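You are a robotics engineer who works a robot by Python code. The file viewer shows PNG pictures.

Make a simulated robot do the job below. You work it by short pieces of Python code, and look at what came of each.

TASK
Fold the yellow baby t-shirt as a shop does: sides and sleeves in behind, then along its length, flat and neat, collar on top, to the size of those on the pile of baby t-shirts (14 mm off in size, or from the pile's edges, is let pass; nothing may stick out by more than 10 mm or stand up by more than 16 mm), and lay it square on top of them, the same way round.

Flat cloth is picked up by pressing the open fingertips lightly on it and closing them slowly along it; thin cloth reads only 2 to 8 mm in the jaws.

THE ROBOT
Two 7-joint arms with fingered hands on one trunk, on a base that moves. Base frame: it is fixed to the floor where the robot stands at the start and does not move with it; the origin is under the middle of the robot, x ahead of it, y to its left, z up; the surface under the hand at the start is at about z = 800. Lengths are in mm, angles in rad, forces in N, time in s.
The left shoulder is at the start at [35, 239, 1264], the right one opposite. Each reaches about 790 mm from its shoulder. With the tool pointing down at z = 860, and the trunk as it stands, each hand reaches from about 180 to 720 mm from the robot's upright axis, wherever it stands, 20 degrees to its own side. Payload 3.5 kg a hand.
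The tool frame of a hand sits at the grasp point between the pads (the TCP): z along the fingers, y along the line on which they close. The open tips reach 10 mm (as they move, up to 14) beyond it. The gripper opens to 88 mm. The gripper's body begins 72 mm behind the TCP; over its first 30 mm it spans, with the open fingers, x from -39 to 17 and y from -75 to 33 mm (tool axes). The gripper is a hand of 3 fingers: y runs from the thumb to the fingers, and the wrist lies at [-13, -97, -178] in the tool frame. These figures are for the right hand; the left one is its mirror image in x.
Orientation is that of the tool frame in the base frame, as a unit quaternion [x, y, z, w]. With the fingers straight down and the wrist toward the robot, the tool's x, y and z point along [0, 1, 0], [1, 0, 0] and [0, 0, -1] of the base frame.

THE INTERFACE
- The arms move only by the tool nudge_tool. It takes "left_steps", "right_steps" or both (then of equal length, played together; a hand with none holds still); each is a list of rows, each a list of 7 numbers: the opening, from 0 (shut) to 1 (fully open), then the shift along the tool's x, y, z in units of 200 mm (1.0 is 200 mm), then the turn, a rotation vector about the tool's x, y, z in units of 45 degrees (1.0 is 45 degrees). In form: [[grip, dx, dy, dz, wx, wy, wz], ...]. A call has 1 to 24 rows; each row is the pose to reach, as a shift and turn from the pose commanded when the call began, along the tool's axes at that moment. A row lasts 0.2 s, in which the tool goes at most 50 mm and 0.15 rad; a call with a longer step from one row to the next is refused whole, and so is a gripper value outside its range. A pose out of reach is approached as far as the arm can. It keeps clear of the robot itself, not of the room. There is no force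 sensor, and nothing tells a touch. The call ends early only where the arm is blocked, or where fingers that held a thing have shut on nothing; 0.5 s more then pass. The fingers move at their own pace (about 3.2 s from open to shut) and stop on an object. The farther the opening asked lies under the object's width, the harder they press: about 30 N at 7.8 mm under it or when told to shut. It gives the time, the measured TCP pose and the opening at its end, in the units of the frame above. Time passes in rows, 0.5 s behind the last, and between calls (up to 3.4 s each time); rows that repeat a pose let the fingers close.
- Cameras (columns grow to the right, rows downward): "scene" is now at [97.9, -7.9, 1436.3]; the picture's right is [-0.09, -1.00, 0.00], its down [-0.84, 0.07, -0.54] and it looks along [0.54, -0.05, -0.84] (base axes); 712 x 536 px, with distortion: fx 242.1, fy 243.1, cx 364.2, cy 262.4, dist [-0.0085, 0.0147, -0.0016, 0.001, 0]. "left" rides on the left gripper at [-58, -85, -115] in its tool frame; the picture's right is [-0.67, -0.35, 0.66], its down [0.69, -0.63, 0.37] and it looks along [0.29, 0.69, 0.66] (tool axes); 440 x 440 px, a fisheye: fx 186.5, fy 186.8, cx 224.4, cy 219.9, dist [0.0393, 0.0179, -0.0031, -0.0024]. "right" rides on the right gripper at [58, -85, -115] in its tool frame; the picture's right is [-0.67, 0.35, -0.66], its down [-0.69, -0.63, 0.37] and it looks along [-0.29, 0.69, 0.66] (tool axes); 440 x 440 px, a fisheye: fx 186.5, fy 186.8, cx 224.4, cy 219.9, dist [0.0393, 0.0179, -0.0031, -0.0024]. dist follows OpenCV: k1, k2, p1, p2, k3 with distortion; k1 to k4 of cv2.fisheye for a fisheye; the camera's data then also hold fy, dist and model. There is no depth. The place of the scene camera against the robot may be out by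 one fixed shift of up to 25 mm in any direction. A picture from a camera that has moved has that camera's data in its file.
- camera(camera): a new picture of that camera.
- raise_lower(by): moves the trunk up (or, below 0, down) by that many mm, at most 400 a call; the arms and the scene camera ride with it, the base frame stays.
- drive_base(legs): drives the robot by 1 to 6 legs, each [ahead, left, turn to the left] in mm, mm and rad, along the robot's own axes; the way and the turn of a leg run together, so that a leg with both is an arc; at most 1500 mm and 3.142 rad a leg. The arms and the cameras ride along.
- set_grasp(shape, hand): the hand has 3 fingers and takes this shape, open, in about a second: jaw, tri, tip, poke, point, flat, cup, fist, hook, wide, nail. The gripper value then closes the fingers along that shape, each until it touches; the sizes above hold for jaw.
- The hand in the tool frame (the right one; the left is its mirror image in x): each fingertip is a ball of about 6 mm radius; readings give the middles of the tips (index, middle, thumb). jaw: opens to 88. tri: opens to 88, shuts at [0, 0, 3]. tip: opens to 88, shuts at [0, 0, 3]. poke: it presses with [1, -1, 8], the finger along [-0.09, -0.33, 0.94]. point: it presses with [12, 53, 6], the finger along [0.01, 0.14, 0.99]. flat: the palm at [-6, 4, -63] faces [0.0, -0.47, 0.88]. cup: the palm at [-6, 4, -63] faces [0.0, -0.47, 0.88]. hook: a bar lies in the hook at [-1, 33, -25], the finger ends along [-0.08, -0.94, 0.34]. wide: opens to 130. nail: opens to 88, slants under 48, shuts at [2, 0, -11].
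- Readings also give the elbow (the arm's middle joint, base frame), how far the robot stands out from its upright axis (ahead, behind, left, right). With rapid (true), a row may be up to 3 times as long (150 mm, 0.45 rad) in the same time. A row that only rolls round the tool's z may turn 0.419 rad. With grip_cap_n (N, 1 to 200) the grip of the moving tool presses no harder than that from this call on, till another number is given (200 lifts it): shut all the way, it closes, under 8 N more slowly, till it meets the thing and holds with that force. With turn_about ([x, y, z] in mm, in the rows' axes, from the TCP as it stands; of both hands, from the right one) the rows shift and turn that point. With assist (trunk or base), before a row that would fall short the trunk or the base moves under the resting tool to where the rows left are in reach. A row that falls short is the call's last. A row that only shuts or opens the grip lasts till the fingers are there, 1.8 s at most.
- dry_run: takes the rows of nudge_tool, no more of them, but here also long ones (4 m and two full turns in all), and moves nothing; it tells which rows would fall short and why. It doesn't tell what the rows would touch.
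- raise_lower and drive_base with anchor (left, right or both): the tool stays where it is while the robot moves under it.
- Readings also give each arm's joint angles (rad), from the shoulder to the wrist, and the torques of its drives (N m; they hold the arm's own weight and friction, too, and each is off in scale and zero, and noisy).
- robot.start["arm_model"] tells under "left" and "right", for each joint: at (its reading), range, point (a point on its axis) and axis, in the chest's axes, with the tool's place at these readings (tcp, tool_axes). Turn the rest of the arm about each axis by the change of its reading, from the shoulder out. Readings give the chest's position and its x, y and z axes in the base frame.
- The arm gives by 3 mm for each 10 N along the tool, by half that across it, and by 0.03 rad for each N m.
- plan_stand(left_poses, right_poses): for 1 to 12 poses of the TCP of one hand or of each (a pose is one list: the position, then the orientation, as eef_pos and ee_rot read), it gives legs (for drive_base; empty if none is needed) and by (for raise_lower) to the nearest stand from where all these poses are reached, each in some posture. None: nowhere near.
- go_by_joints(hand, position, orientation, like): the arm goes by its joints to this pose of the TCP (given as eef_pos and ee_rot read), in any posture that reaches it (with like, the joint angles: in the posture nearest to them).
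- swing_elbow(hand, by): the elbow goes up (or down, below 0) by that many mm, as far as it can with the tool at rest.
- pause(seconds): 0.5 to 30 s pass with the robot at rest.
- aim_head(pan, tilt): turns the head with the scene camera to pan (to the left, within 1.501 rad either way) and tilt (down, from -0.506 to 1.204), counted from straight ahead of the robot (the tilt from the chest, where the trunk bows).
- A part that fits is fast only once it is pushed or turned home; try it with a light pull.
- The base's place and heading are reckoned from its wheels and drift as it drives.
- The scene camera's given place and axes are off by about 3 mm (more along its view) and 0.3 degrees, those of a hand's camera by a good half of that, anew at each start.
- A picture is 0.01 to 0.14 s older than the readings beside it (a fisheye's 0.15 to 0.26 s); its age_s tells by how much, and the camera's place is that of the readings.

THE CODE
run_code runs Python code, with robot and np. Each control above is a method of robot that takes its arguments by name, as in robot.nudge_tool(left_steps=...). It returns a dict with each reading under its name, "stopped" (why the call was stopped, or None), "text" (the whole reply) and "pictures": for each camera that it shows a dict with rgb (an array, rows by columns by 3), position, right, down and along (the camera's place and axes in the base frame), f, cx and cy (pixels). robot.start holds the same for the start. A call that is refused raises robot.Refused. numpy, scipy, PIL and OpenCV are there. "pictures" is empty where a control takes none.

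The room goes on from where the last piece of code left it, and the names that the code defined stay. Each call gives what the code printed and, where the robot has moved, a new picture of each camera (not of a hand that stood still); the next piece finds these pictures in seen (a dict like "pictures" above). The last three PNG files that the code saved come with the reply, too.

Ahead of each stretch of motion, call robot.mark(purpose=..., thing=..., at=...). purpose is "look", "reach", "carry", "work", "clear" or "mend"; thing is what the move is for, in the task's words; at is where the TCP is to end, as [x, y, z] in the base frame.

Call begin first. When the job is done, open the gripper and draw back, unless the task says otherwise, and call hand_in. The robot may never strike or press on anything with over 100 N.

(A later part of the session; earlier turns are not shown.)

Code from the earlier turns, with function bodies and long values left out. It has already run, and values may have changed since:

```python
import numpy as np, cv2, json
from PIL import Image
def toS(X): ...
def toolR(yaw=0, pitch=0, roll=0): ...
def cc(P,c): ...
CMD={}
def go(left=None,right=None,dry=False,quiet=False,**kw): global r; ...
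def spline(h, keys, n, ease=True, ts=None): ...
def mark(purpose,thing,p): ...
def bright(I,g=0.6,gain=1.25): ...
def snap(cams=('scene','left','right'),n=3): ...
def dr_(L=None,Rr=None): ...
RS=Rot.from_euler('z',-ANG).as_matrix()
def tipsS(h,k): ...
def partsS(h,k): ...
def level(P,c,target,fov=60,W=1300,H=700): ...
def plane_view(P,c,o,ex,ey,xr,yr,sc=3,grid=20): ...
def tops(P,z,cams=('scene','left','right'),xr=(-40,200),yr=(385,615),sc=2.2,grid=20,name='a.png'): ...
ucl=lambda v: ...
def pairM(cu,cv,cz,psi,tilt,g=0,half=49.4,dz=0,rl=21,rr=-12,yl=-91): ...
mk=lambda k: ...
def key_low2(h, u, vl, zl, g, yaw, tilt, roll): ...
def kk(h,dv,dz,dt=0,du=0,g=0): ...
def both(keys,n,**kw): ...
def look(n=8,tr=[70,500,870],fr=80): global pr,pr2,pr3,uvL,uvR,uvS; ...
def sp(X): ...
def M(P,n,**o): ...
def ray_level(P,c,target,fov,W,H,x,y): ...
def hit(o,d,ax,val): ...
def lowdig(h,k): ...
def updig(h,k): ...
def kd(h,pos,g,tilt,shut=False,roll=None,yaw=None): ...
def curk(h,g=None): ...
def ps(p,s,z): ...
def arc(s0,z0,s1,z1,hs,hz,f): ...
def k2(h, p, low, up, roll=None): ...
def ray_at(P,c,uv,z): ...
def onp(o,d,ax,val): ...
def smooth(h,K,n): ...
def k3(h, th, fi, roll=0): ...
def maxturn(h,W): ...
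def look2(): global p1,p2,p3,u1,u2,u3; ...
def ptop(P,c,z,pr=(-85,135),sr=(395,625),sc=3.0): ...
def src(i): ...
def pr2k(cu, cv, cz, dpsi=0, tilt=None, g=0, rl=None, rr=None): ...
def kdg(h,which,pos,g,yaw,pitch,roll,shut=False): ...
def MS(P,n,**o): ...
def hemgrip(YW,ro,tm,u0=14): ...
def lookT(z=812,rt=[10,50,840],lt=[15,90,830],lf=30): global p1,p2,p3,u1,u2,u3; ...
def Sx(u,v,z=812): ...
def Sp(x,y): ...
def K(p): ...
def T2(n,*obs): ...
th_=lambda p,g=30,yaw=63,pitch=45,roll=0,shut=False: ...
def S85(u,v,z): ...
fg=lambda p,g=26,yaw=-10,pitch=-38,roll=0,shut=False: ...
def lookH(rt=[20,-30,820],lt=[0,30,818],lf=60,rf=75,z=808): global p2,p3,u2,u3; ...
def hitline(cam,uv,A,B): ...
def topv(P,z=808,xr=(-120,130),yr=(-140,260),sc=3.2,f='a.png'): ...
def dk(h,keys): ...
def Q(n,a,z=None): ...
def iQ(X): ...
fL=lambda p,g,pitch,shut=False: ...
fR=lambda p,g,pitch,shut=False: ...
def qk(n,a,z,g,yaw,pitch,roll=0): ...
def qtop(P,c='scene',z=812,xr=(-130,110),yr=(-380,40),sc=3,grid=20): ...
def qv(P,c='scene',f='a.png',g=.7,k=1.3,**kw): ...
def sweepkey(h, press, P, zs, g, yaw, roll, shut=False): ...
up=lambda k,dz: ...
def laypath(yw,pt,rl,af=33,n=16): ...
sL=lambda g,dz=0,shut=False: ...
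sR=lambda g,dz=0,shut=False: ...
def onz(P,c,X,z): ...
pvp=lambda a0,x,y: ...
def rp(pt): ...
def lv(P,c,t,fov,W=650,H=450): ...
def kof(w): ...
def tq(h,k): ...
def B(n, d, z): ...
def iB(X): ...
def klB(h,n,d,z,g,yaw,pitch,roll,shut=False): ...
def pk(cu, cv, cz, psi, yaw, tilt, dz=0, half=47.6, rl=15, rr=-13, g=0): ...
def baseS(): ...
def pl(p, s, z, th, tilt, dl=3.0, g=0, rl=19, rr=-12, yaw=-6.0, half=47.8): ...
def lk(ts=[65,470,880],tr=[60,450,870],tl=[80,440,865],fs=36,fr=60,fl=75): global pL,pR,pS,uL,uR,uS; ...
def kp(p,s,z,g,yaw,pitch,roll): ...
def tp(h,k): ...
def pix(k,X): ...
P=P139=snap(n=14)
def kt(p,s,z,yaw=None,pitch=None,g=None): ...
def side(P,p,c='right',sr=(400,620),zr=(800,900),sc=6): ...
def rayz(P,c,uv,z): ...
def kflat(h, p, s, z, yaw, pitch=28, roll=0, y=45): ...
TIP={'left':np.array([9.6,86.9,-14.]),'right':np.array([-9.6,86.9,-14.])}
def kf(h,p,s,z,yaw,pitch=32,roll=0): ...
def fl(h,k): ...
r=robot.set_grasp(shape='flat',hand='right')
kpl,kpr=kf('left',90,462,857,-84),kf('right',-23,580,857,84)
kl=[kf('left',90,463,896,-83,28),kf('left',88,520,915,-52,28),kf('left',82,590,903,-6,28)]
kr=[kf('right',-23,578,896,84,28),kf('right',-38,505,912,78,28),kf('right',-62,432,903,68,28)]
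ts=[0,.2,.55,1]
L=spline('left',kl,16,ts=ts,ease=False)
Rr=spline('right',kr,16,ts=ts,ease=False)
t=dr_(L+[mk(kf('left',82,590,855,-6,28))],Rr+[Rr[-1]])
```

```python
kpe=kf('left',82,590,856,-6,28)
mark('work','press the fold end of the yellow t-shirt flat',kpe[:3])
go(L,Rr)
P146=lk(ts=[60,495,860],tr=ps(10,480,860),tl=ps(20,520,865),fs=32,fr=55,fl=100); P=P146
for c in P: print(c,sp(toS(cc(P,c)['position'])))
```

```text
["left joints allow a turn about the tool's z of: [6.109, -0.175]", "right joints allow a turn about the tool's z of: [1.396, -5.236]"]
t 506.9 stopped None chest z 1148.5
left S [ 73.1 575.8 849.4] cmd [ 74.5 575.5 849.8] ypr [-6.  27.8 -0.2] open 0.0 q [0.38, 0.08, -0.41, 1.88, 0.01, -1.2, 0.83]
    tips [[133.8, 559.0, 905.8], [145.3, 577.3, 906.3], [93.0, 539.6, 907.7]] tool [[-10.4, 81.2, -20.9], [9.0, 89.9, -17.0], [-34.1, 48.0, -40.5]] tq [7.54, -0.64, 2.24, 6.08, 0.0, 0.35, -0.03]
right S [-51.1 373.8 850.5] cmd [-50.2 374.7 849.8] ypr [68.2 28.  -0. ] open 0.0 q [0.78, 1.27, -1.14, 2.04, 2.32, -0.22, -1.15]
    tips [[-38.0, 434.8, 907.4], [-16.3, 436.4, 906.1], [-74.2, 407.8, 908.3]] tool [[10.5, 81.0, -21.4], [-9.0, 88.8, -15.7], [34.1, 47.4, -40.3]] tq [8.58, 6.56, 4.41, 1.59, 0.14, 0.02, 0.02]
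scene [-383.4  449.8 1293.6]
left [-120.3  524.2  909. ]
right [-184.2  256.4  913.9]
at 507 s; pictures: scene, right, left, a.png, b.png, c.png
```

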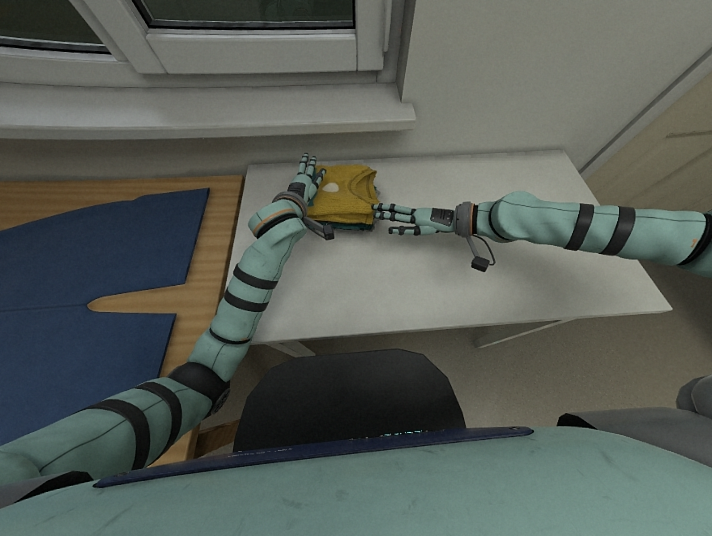

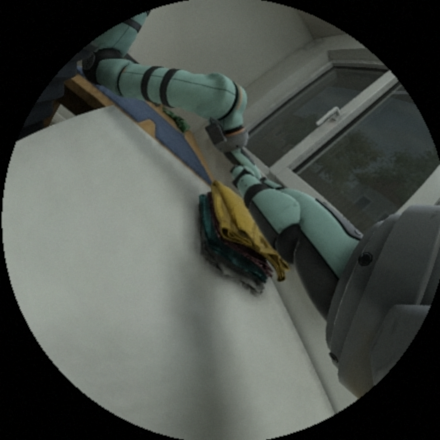

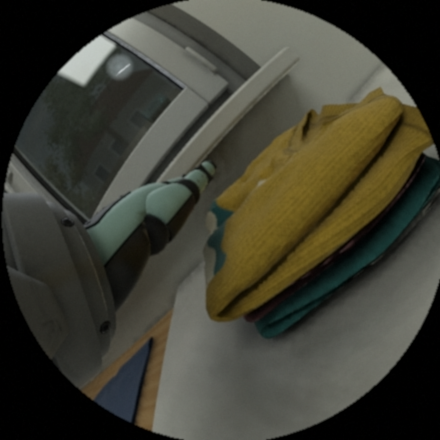

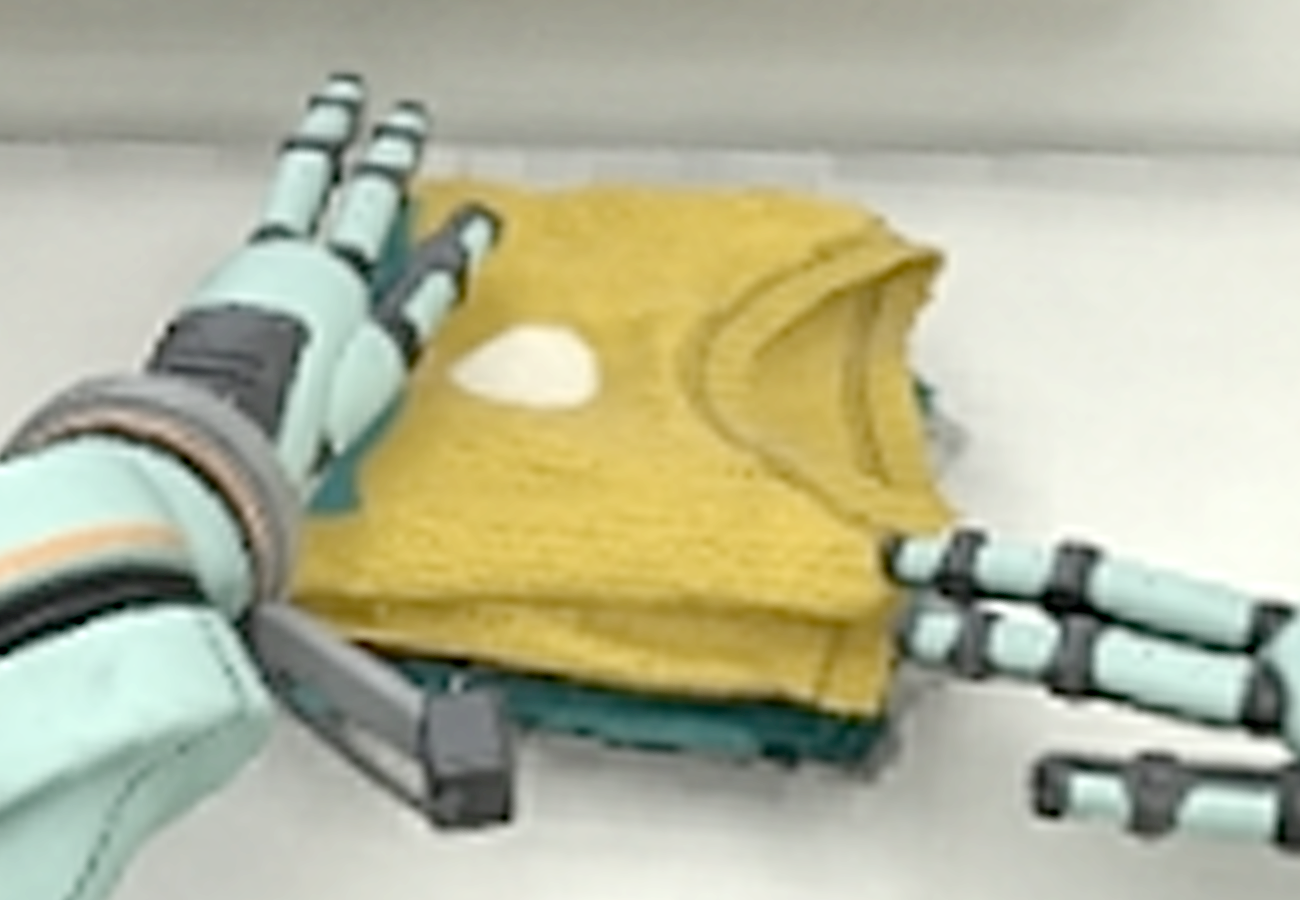

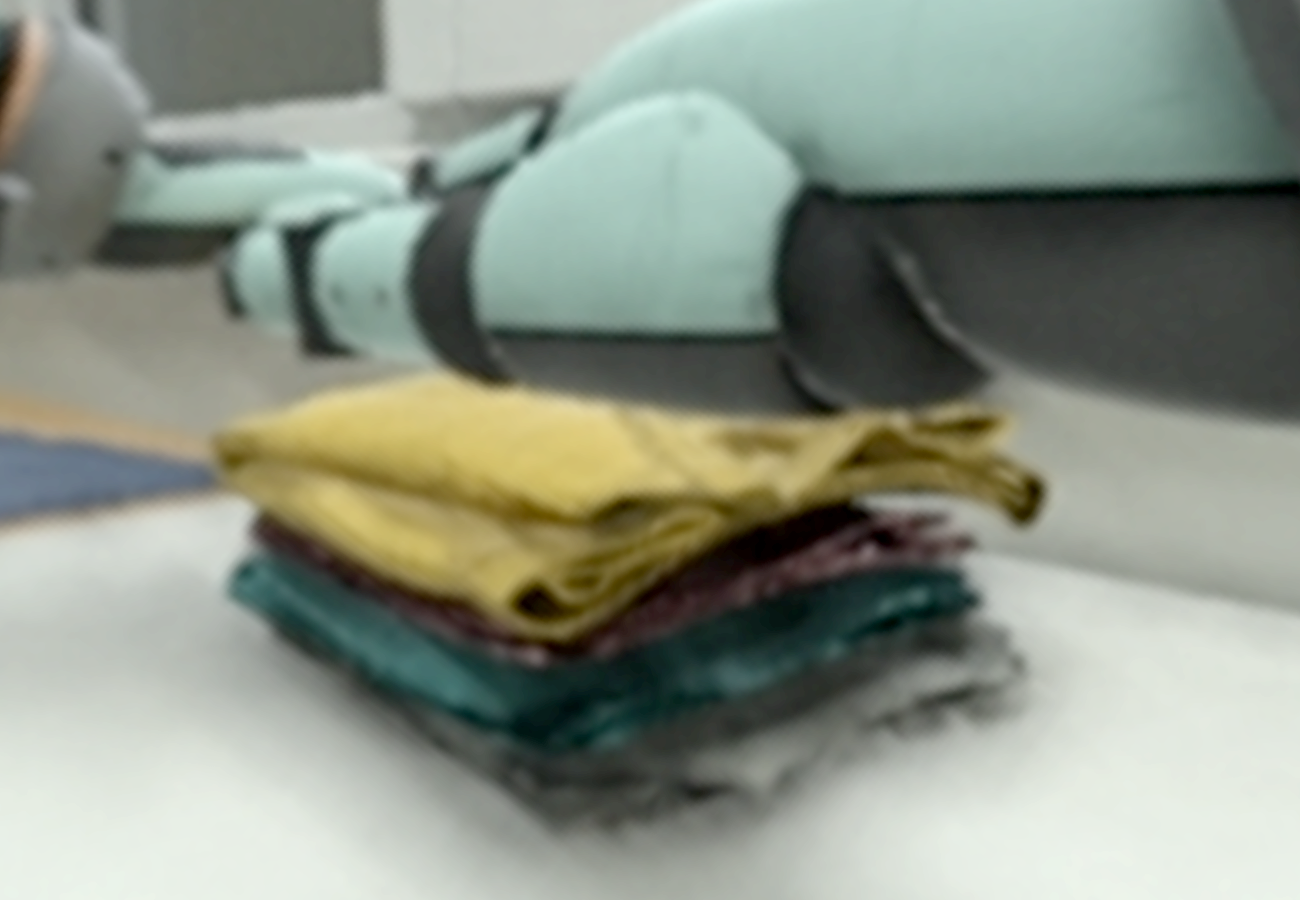

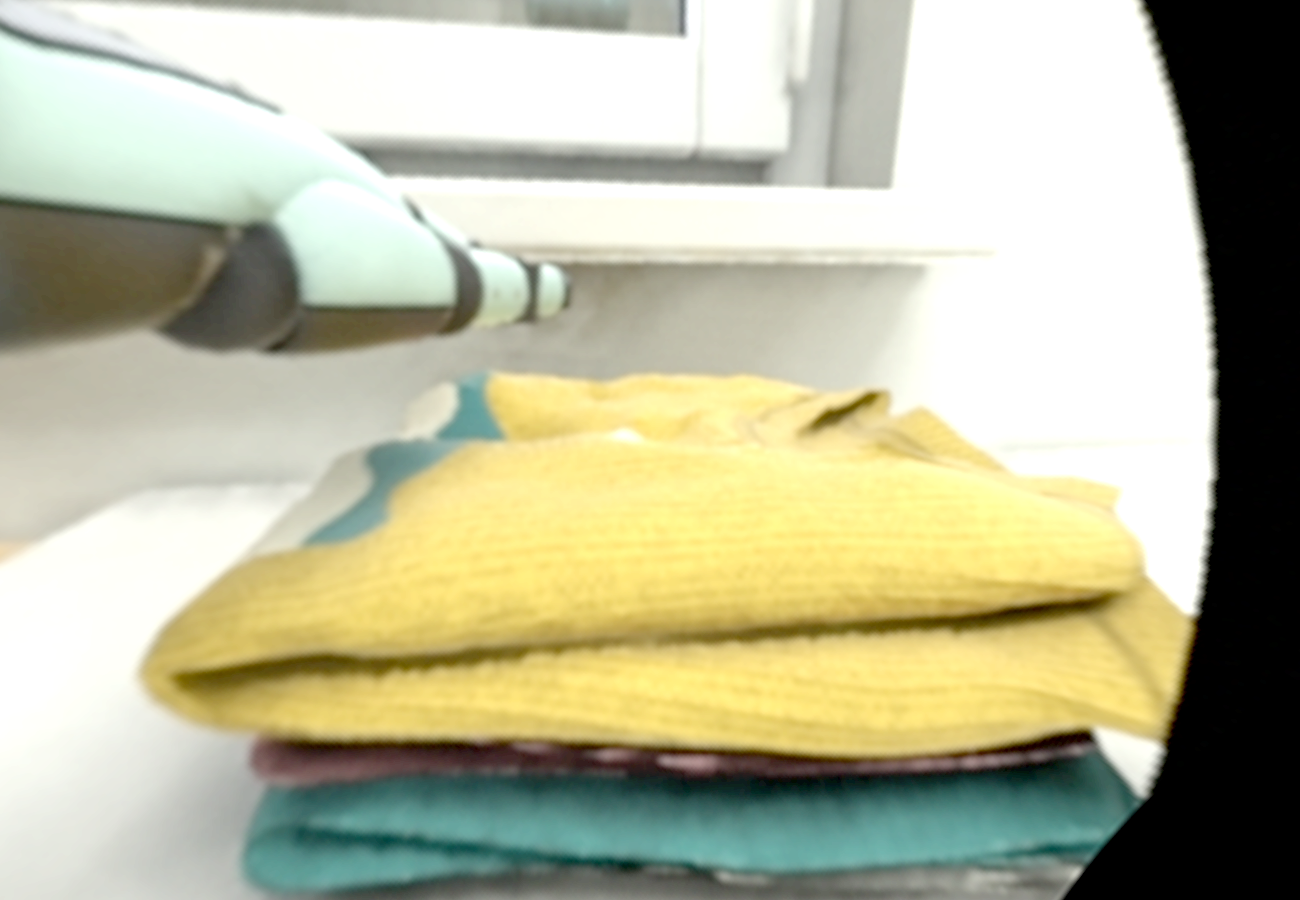

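```python
P=P146=snap(n=10)
Image.fromarray(np.vstack([side(P,p_,c='left',zr=(835,900)) for p_ in (-50,-20,80)])).save('a.png')
I,pR,uR=level(P,'right',ps(10,440,855),fov=42,W=1300,H=700); Image.fromarray(np.asarray(bright(I,.55,1.5))).save('b.png')
Image.fromarray(np.hstack([ptop(P,'scene',850),ptop(P,'scene',872)])).save('c.png')
Cl=sp(toS(cc(P,'left')['position'])); print(Cl)
# far hem corner: this ray of the right camera with the one from the earlier look at the collar end
_,_,u139=level(P139,'right',ps(75,438,860),fov=26,W=1300,H=600)
globals()['u139']=u139
```

```text
[-120.3  524.2  909. ]
at 507 s; pictures: a.png, b.png, c.png
```

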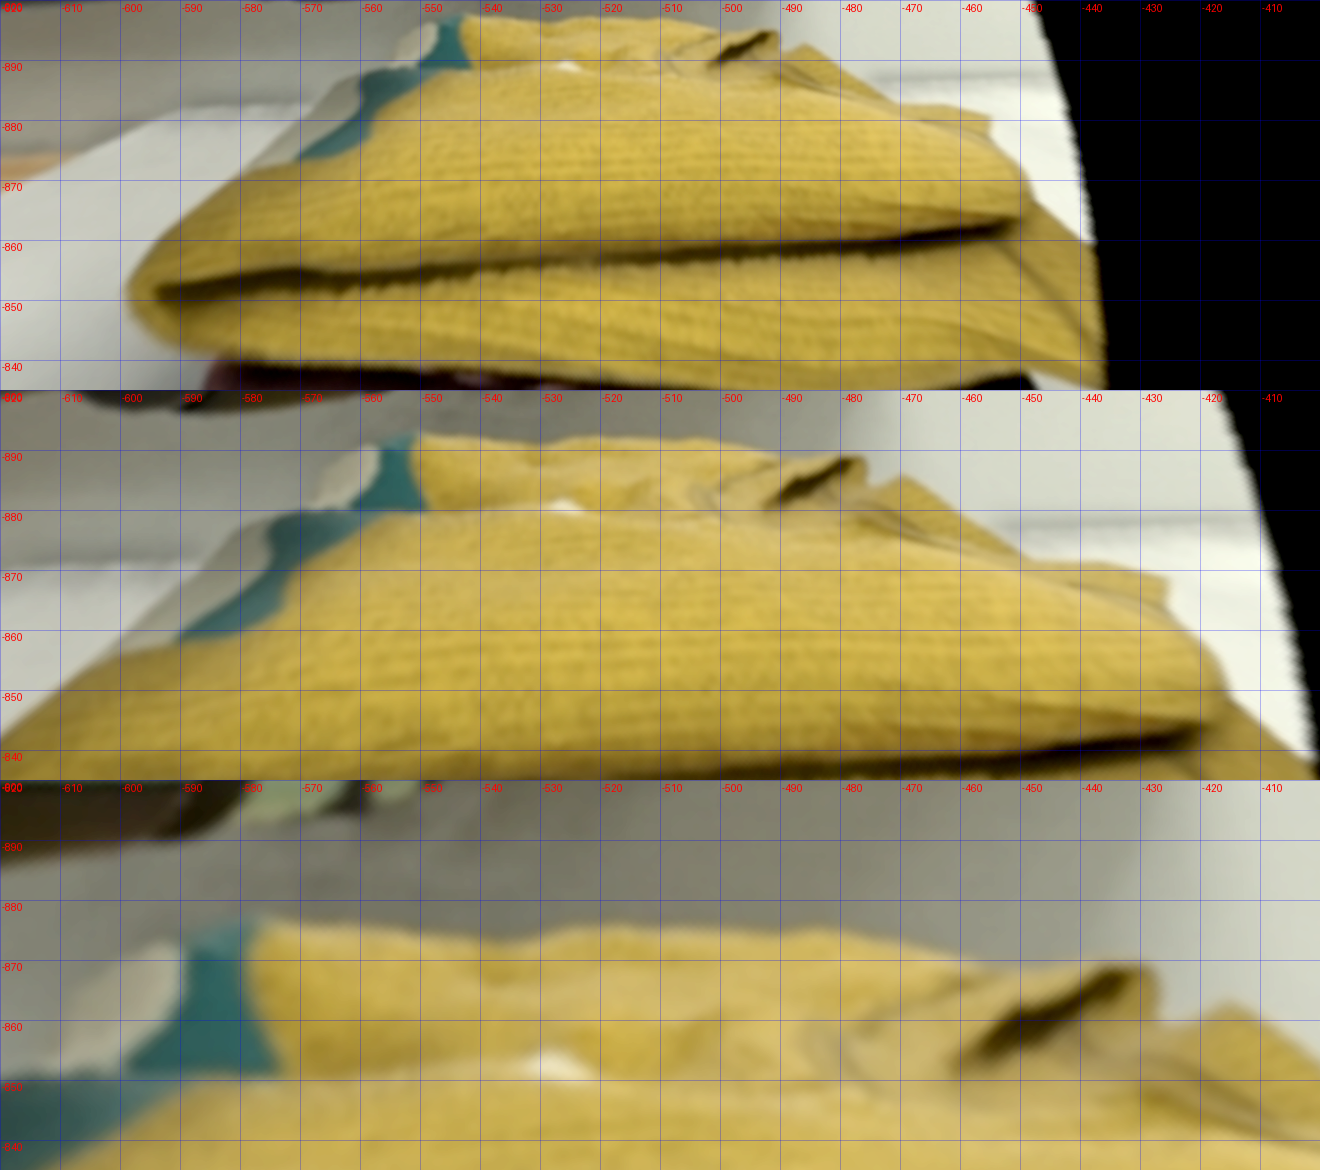

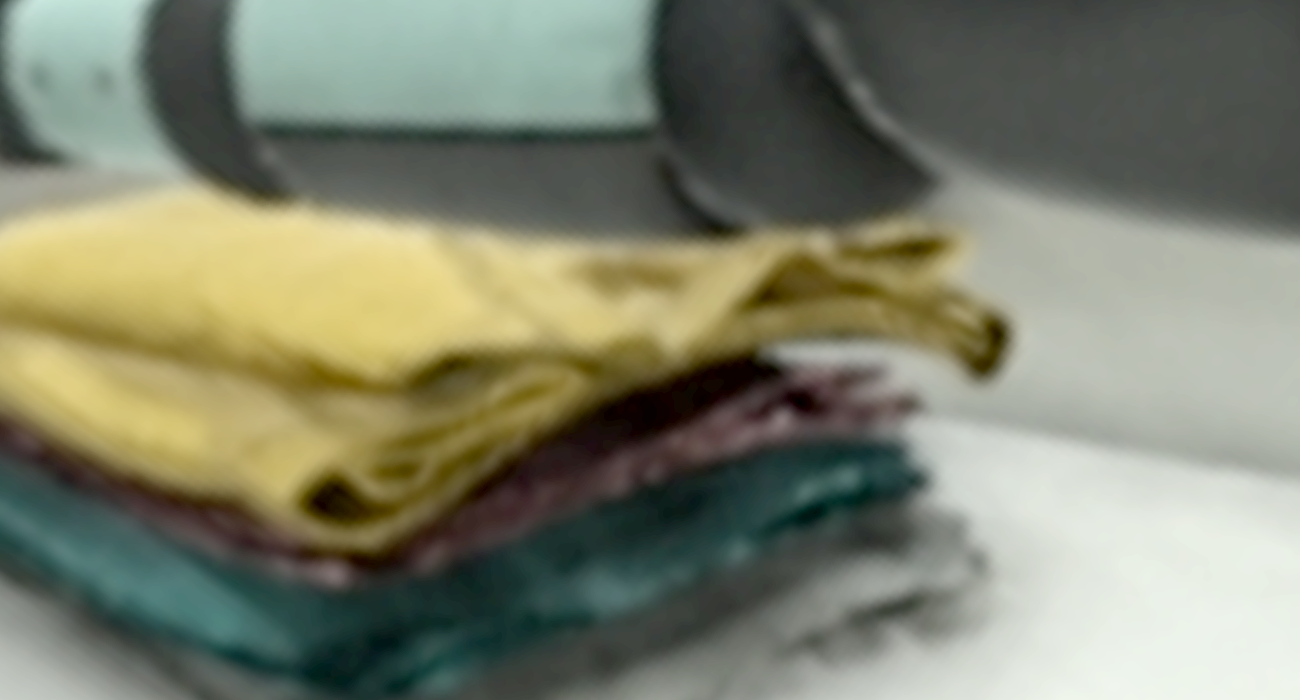

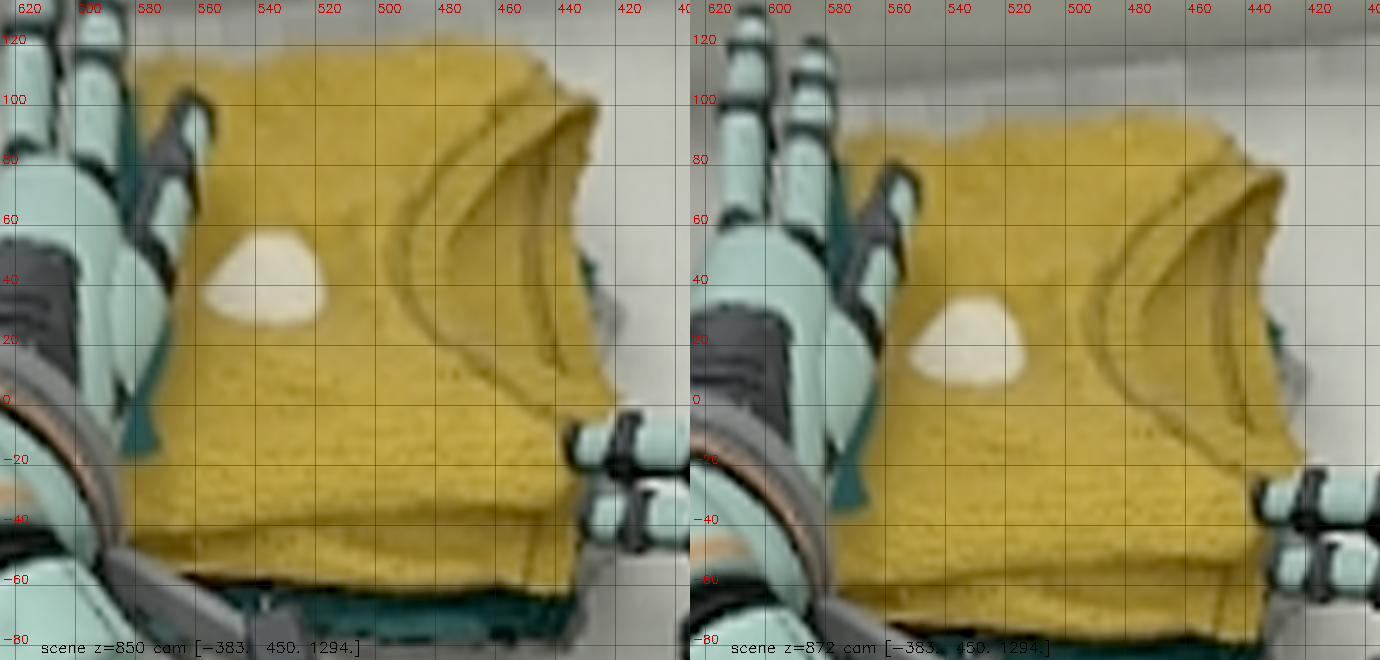

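```python
print(sp(T2('far hem extreme',(P139,'right',u139[410,925]),(P,'right',uR[335,1012]))))
print(sp(T2('far hem bottom',(P139,'right',u139[512,830]),(P,'right',uR[378,985]))))
print(sp(T2('far tip',(P139,'right',u139[200,815]),(P,'right',uR[243,972]))))
print(sp(T2('pink far hem',(P139,'right',u139[540,738]),(P,'right',uR[403,920]))))
I,pS,uS=level(P,'scene',[60,495,860],fov=32,W=1300,H=900)
M(P,'near hem corner',scene=uS[712,878],right=uR[510,300])
M(P,'near hem corner b',scene=uS[712,878],right=uR[548,350])
M(P,'far tip',scene=uS[258,943],right=uR[243,972])
M(P,'near shoulder',scene=uS[615,862],right=uR[385,395])
I,pL,uL=level(P,'left',ps(20,520,865),fov=100,W=1300,H=900)
M(P,'near hem seam',scene=uS[700,815],left=uL[725,1160])
M(P,'near hem 500',scene=uS[680,620],left=uL[755,830])
M(P,'near shoulder',scene=uS[615,862],left=uL[575,1140])
```

```text
far hem extreme [137.6 411.6 849. ] err 1.5
[ 92.3 424.1 849. ]
far hem bottom [126.8 411.8 842.9] err 1.9
[ 81.6 423.1 842.9]
far tip [128.5 415.9 867.1] err 1.2
[ 82.8 427.3 867.1]
pink far hem [137.2 430.6 833.1] err 1.7
[ 89.9 442.9 833.1]
near hem corner [-13.1 439.4 846.2] pile frame [-60.5 435.4 846.2] err 0.9
near hem corner b [ -6.8 438.2 838.8] pile frame [-54.  434.9 838.8] err 0.2
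far tip [127.9 415.1 865.6] pile frame [ 82.3 426.5 865.6] err 0.1
near shoulder [  7.7 442.9 858.2] pile frame [-40.2 441.2 858.2] err 0.5
near hem seam [-11.1 454.1 849. ] pile frame [-60.1 450.3 849. ] err 0.9
near hem 500 [ -5.  500.9 845.7] pile frame [-59.1 497.4 845.7] err 3.4
near shoulder [  4.9 443.  862.4] pile frame [-42.9 441.  862.4] err 0.2
at 507 s; pictures: none, as the robot has not moved
```

```python
kr=[kf('right',-30,485,902,78,28),kf('right',-12,510,888,85,28),kf('right',-11,511,866,86,28)]
Rr=spline('right',kr,8,ts=[0,.4,.7,1],ease=False)
for i in range(1,6):
    f=i/5; Rr.append(mk(kf('right',-11-10*f,511,864.5,86-3.5*f,28)))
Rr.append(Rr[-1])
for z in (872,884,897): Rr.append(mk(kf('right',-21,511,z,82.5,28)))
for b in Rr: print(fl('right',kof(b))[:4])
t=dr_([mk(curk('left'))]*len(Rr),Rr); print(t,maxturn('right',Rr))
if t.startswith('every row'):
    mark('work','smooth the top half of the yellow t-shirt out over its hem',kf('right',-21,511,864.5,82.5,28)[:3])
    go(None,Rr)
    P147=lk(ts=[60,495,860],tr=ps(0,460,860),tl=ps(20,500,865),fs=32,fr=80,fl=105); P=P147
    for c in P: print(c,sp(toS(cc(P,c)['position'])))
```

```text
[[-71.0, 447.0, 902.0], [-51.0, 451.0, 903.0], [-108.0, 414.0, 905.0], [-76.0, 358.0, 907.0]]
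[[-61.0, 462.0, 902.0], [-41.0, 468.0, 903.0], [-96.0, 428.0, 904.0], [-60.0, 374.0, 907.0]]
[[-52.0, 476.0, 902.0], [-32.0, 482.0, 902.0], [-85.0, 439.0, 904.0], [-46.0, 387.0, 906.0]]
[[-42.0, 488.0, 899.0], [-22.0, 496.0, 899.0], [-73.0, 450.0, 901.0], [-31.0, 400.0, 904.0]]
[[-33.0, 499.0, 892.0], [-14.0, 507.0, 892.0], [-62.0, 458.0, 894.0], [-17.0, 411.0, 897.0]]
[[-30.0, 501.0, 885.0], [-12.0, 510.0, 885.0], [-58.0, 460.0, 887.0], [-13.0, 414.0, 889.0]]
[[-30.0, 502.0, 876.0], [-11.0, 511.0, 876.0], [-57.0, 460.0, 878.0], [-11.0, 414.0, 881.0]]
[[-30.0, 502.0, 866.0], [-11.0, 511.0, 866.0], [-57.0, 461.0, 868.0], [-11.0, 415.0, 870.0]]
[[-32.0, 502.0, 864.0], [-13.0, 511.0, 864.0], [-60.0, 461.0, 866.0], [-14.0, 415.0, 869.0]]
[[-34.0, 502.0, 864.0], [-15.0, 511.0, 864.0], [-62.0, 462.0, 866.0], [-17.0, 415.0, 869.0]]
[[-36.0, 502.0, 864.0], [-17.0, 511.0, 864.0], [-65.0, 462.0, 866.0], [-20.0, 415.0, 869.0]]
[[-38.0, 503.0, 864.0], [-19.0, 511.0, 864.0], [-67.0, 463.0, 866.0], [-24.0, 415.0, 869.0]]
[[-40.0, 503.0, 864.0], [-21.0, 511.0, 864.0], [-70.0, 464.0, 866.0], [-27.0, 415.0, 869.0]]
[[-40.0, 503.0, 864.0], [-21.0, 511.0, 864.0], [-70.0, 464.0, 866.0], [-27.0, 415.0, 869.0]]
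[[-40.0, 503.0, 872.0], [-21.0, 511.0, 872.0], [-70.0, 464.0, 874.0], [-27.0, 415.0, 876.0]]
[[-40.0, 503.0, 884.0], [-21.0, 511.0, 884.0], [-70.0, 464.0, 886.0], [-27.0, 415.0, 888.0]]
[[-40.0, 503.0, 897.0], [-21.0, 511.0, 897.0], [-70.0, 464.0, 899.0], [-27.0, 415.0, 901.0]]
every row is in reach 0.05864335845409802
["right joints allow a turn about the tool's z of: [0.524, -3.491]"]
t 510.7 stopped None chest z 1149.2
left S [ 73.2 575.5 849.5] cmd [ 74.5 575.5 849.8] ypr [-6.1 27.8 -0.1] open 0.0 q [0.38, 0.08, -0.41, 1.88, 0.01, -1.2, 0.83]
    tips [[133.9, 558.7, 905.9], [145.4, 577.0, 906.5], [93.1, 539.2, 907.8]] tool [[-10.4, 81.2, -20.9], [9.0, 89.9, -17.0], [-34.1, 48.0, -40.5]] tq [7.75, -0.69, 2.42, 6.01, -0.06, 0.34, 0.0]
right S [ 14.7 440.5 844.4] cmd [ 15.6 442.  843.8] ypr [82.7 27.9  0.1] open 0.0 q [0.9, 0.88, -1.0, 1.6, 2.38, -0.75, -1.06]
    tips [[12.2, 503.0, 901.2], [32.7, 510.0, 899.8], [-16.1, 467.7, 902.2]] tool [[10.5, 81.0, -21.4], [-9.0, 88.8, -15.7], [34.1, 47.4, -40.3]] tq [12.03, 4.8, 4.76, 1.38, 0.31, 0.11, -0.02]
scene [-383.6  450.  1294.4]
left [-120.2  524.1  909. ]
right [-95.1 309.7 908. ]
at 511 s; pictures: scene, right, a.png, b.png, c.png
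```

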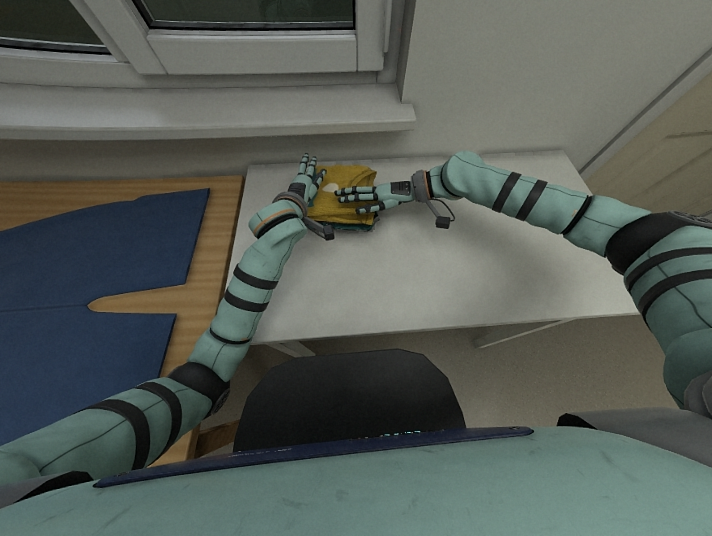

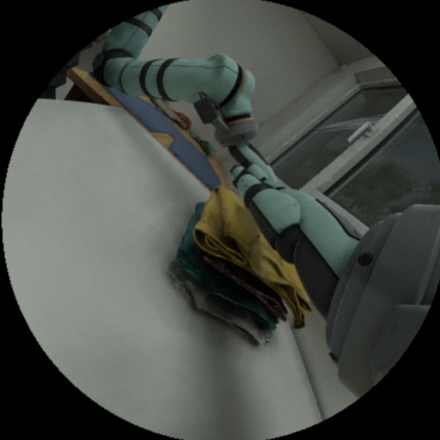

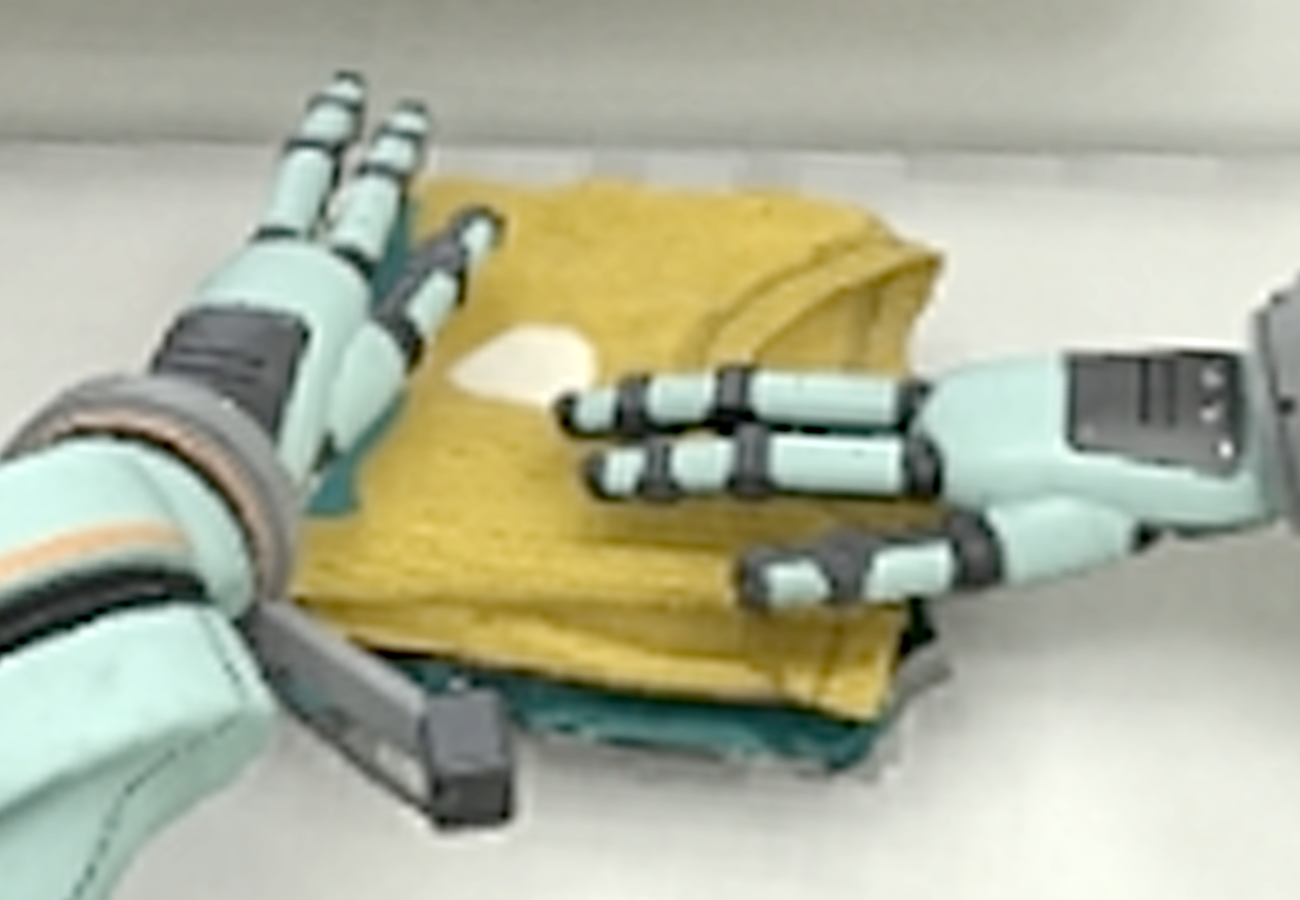

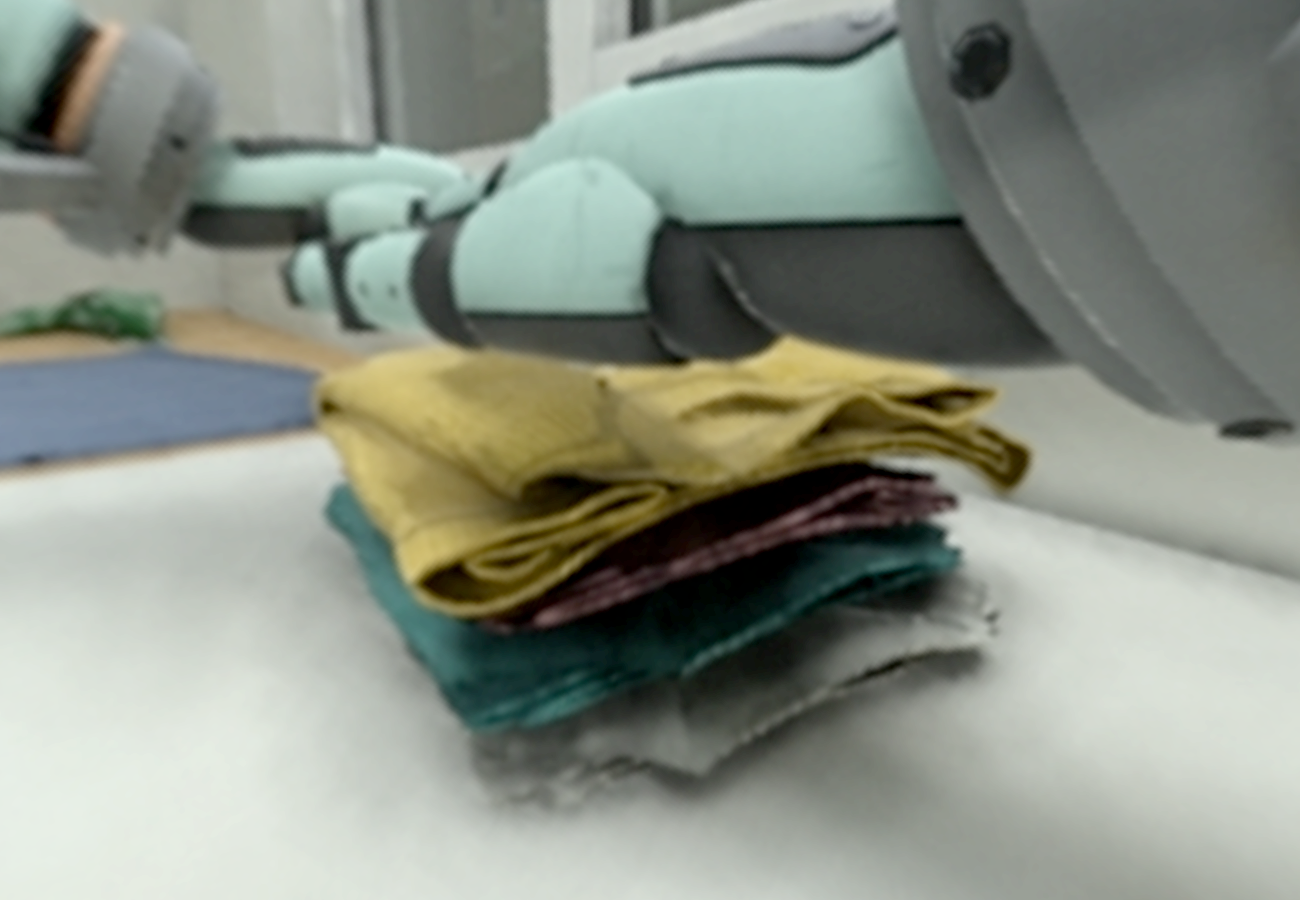

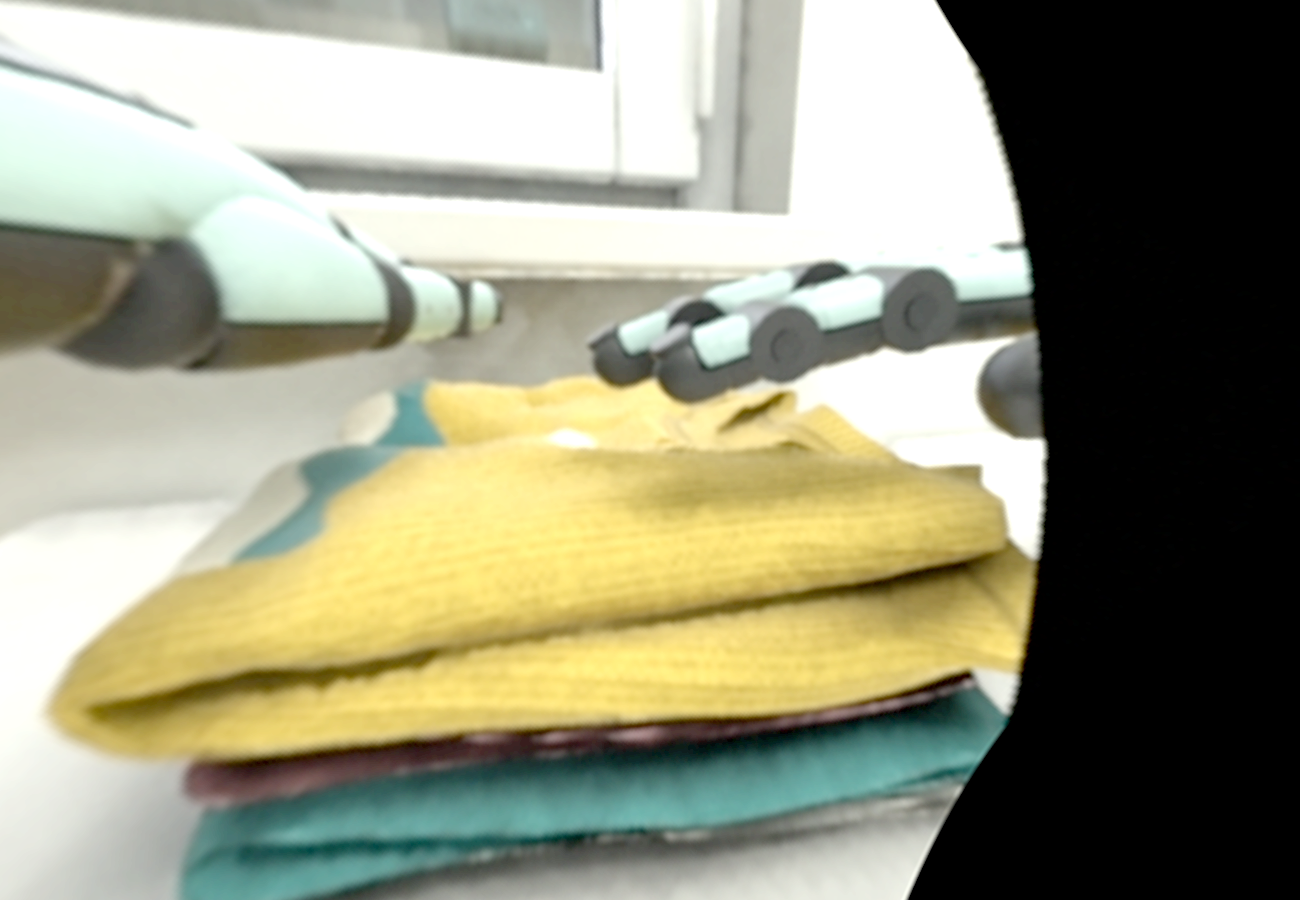

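```python
P=P147=snap(n=12)
ex=ps(1,0,0)
Image.fromarray(np.vstack([np.asarray(plane_view(P,'right',ps(0,s,0),ex,np.array([0,0,-1.]),(-85,130),(-895,-805),sc=6,grid=10)) for s in (435,424)])).save('a.png')
Image.fromarray(np.vstack([ptop(Pq,'scene',855,pr=(-90,-20),sr=(400,620),sc=6) for Pq in (P146,P)])).save('b.png')
I,pR,uR=level(P,'right',ps(-40,440,855),fov=40,W=1300,H=800); Image.fromarray(np.asarray(bright(I,.5,1.5))).save('c.png')
```

```text
at 511 s; pictures: a.png, b.png, c.png
```

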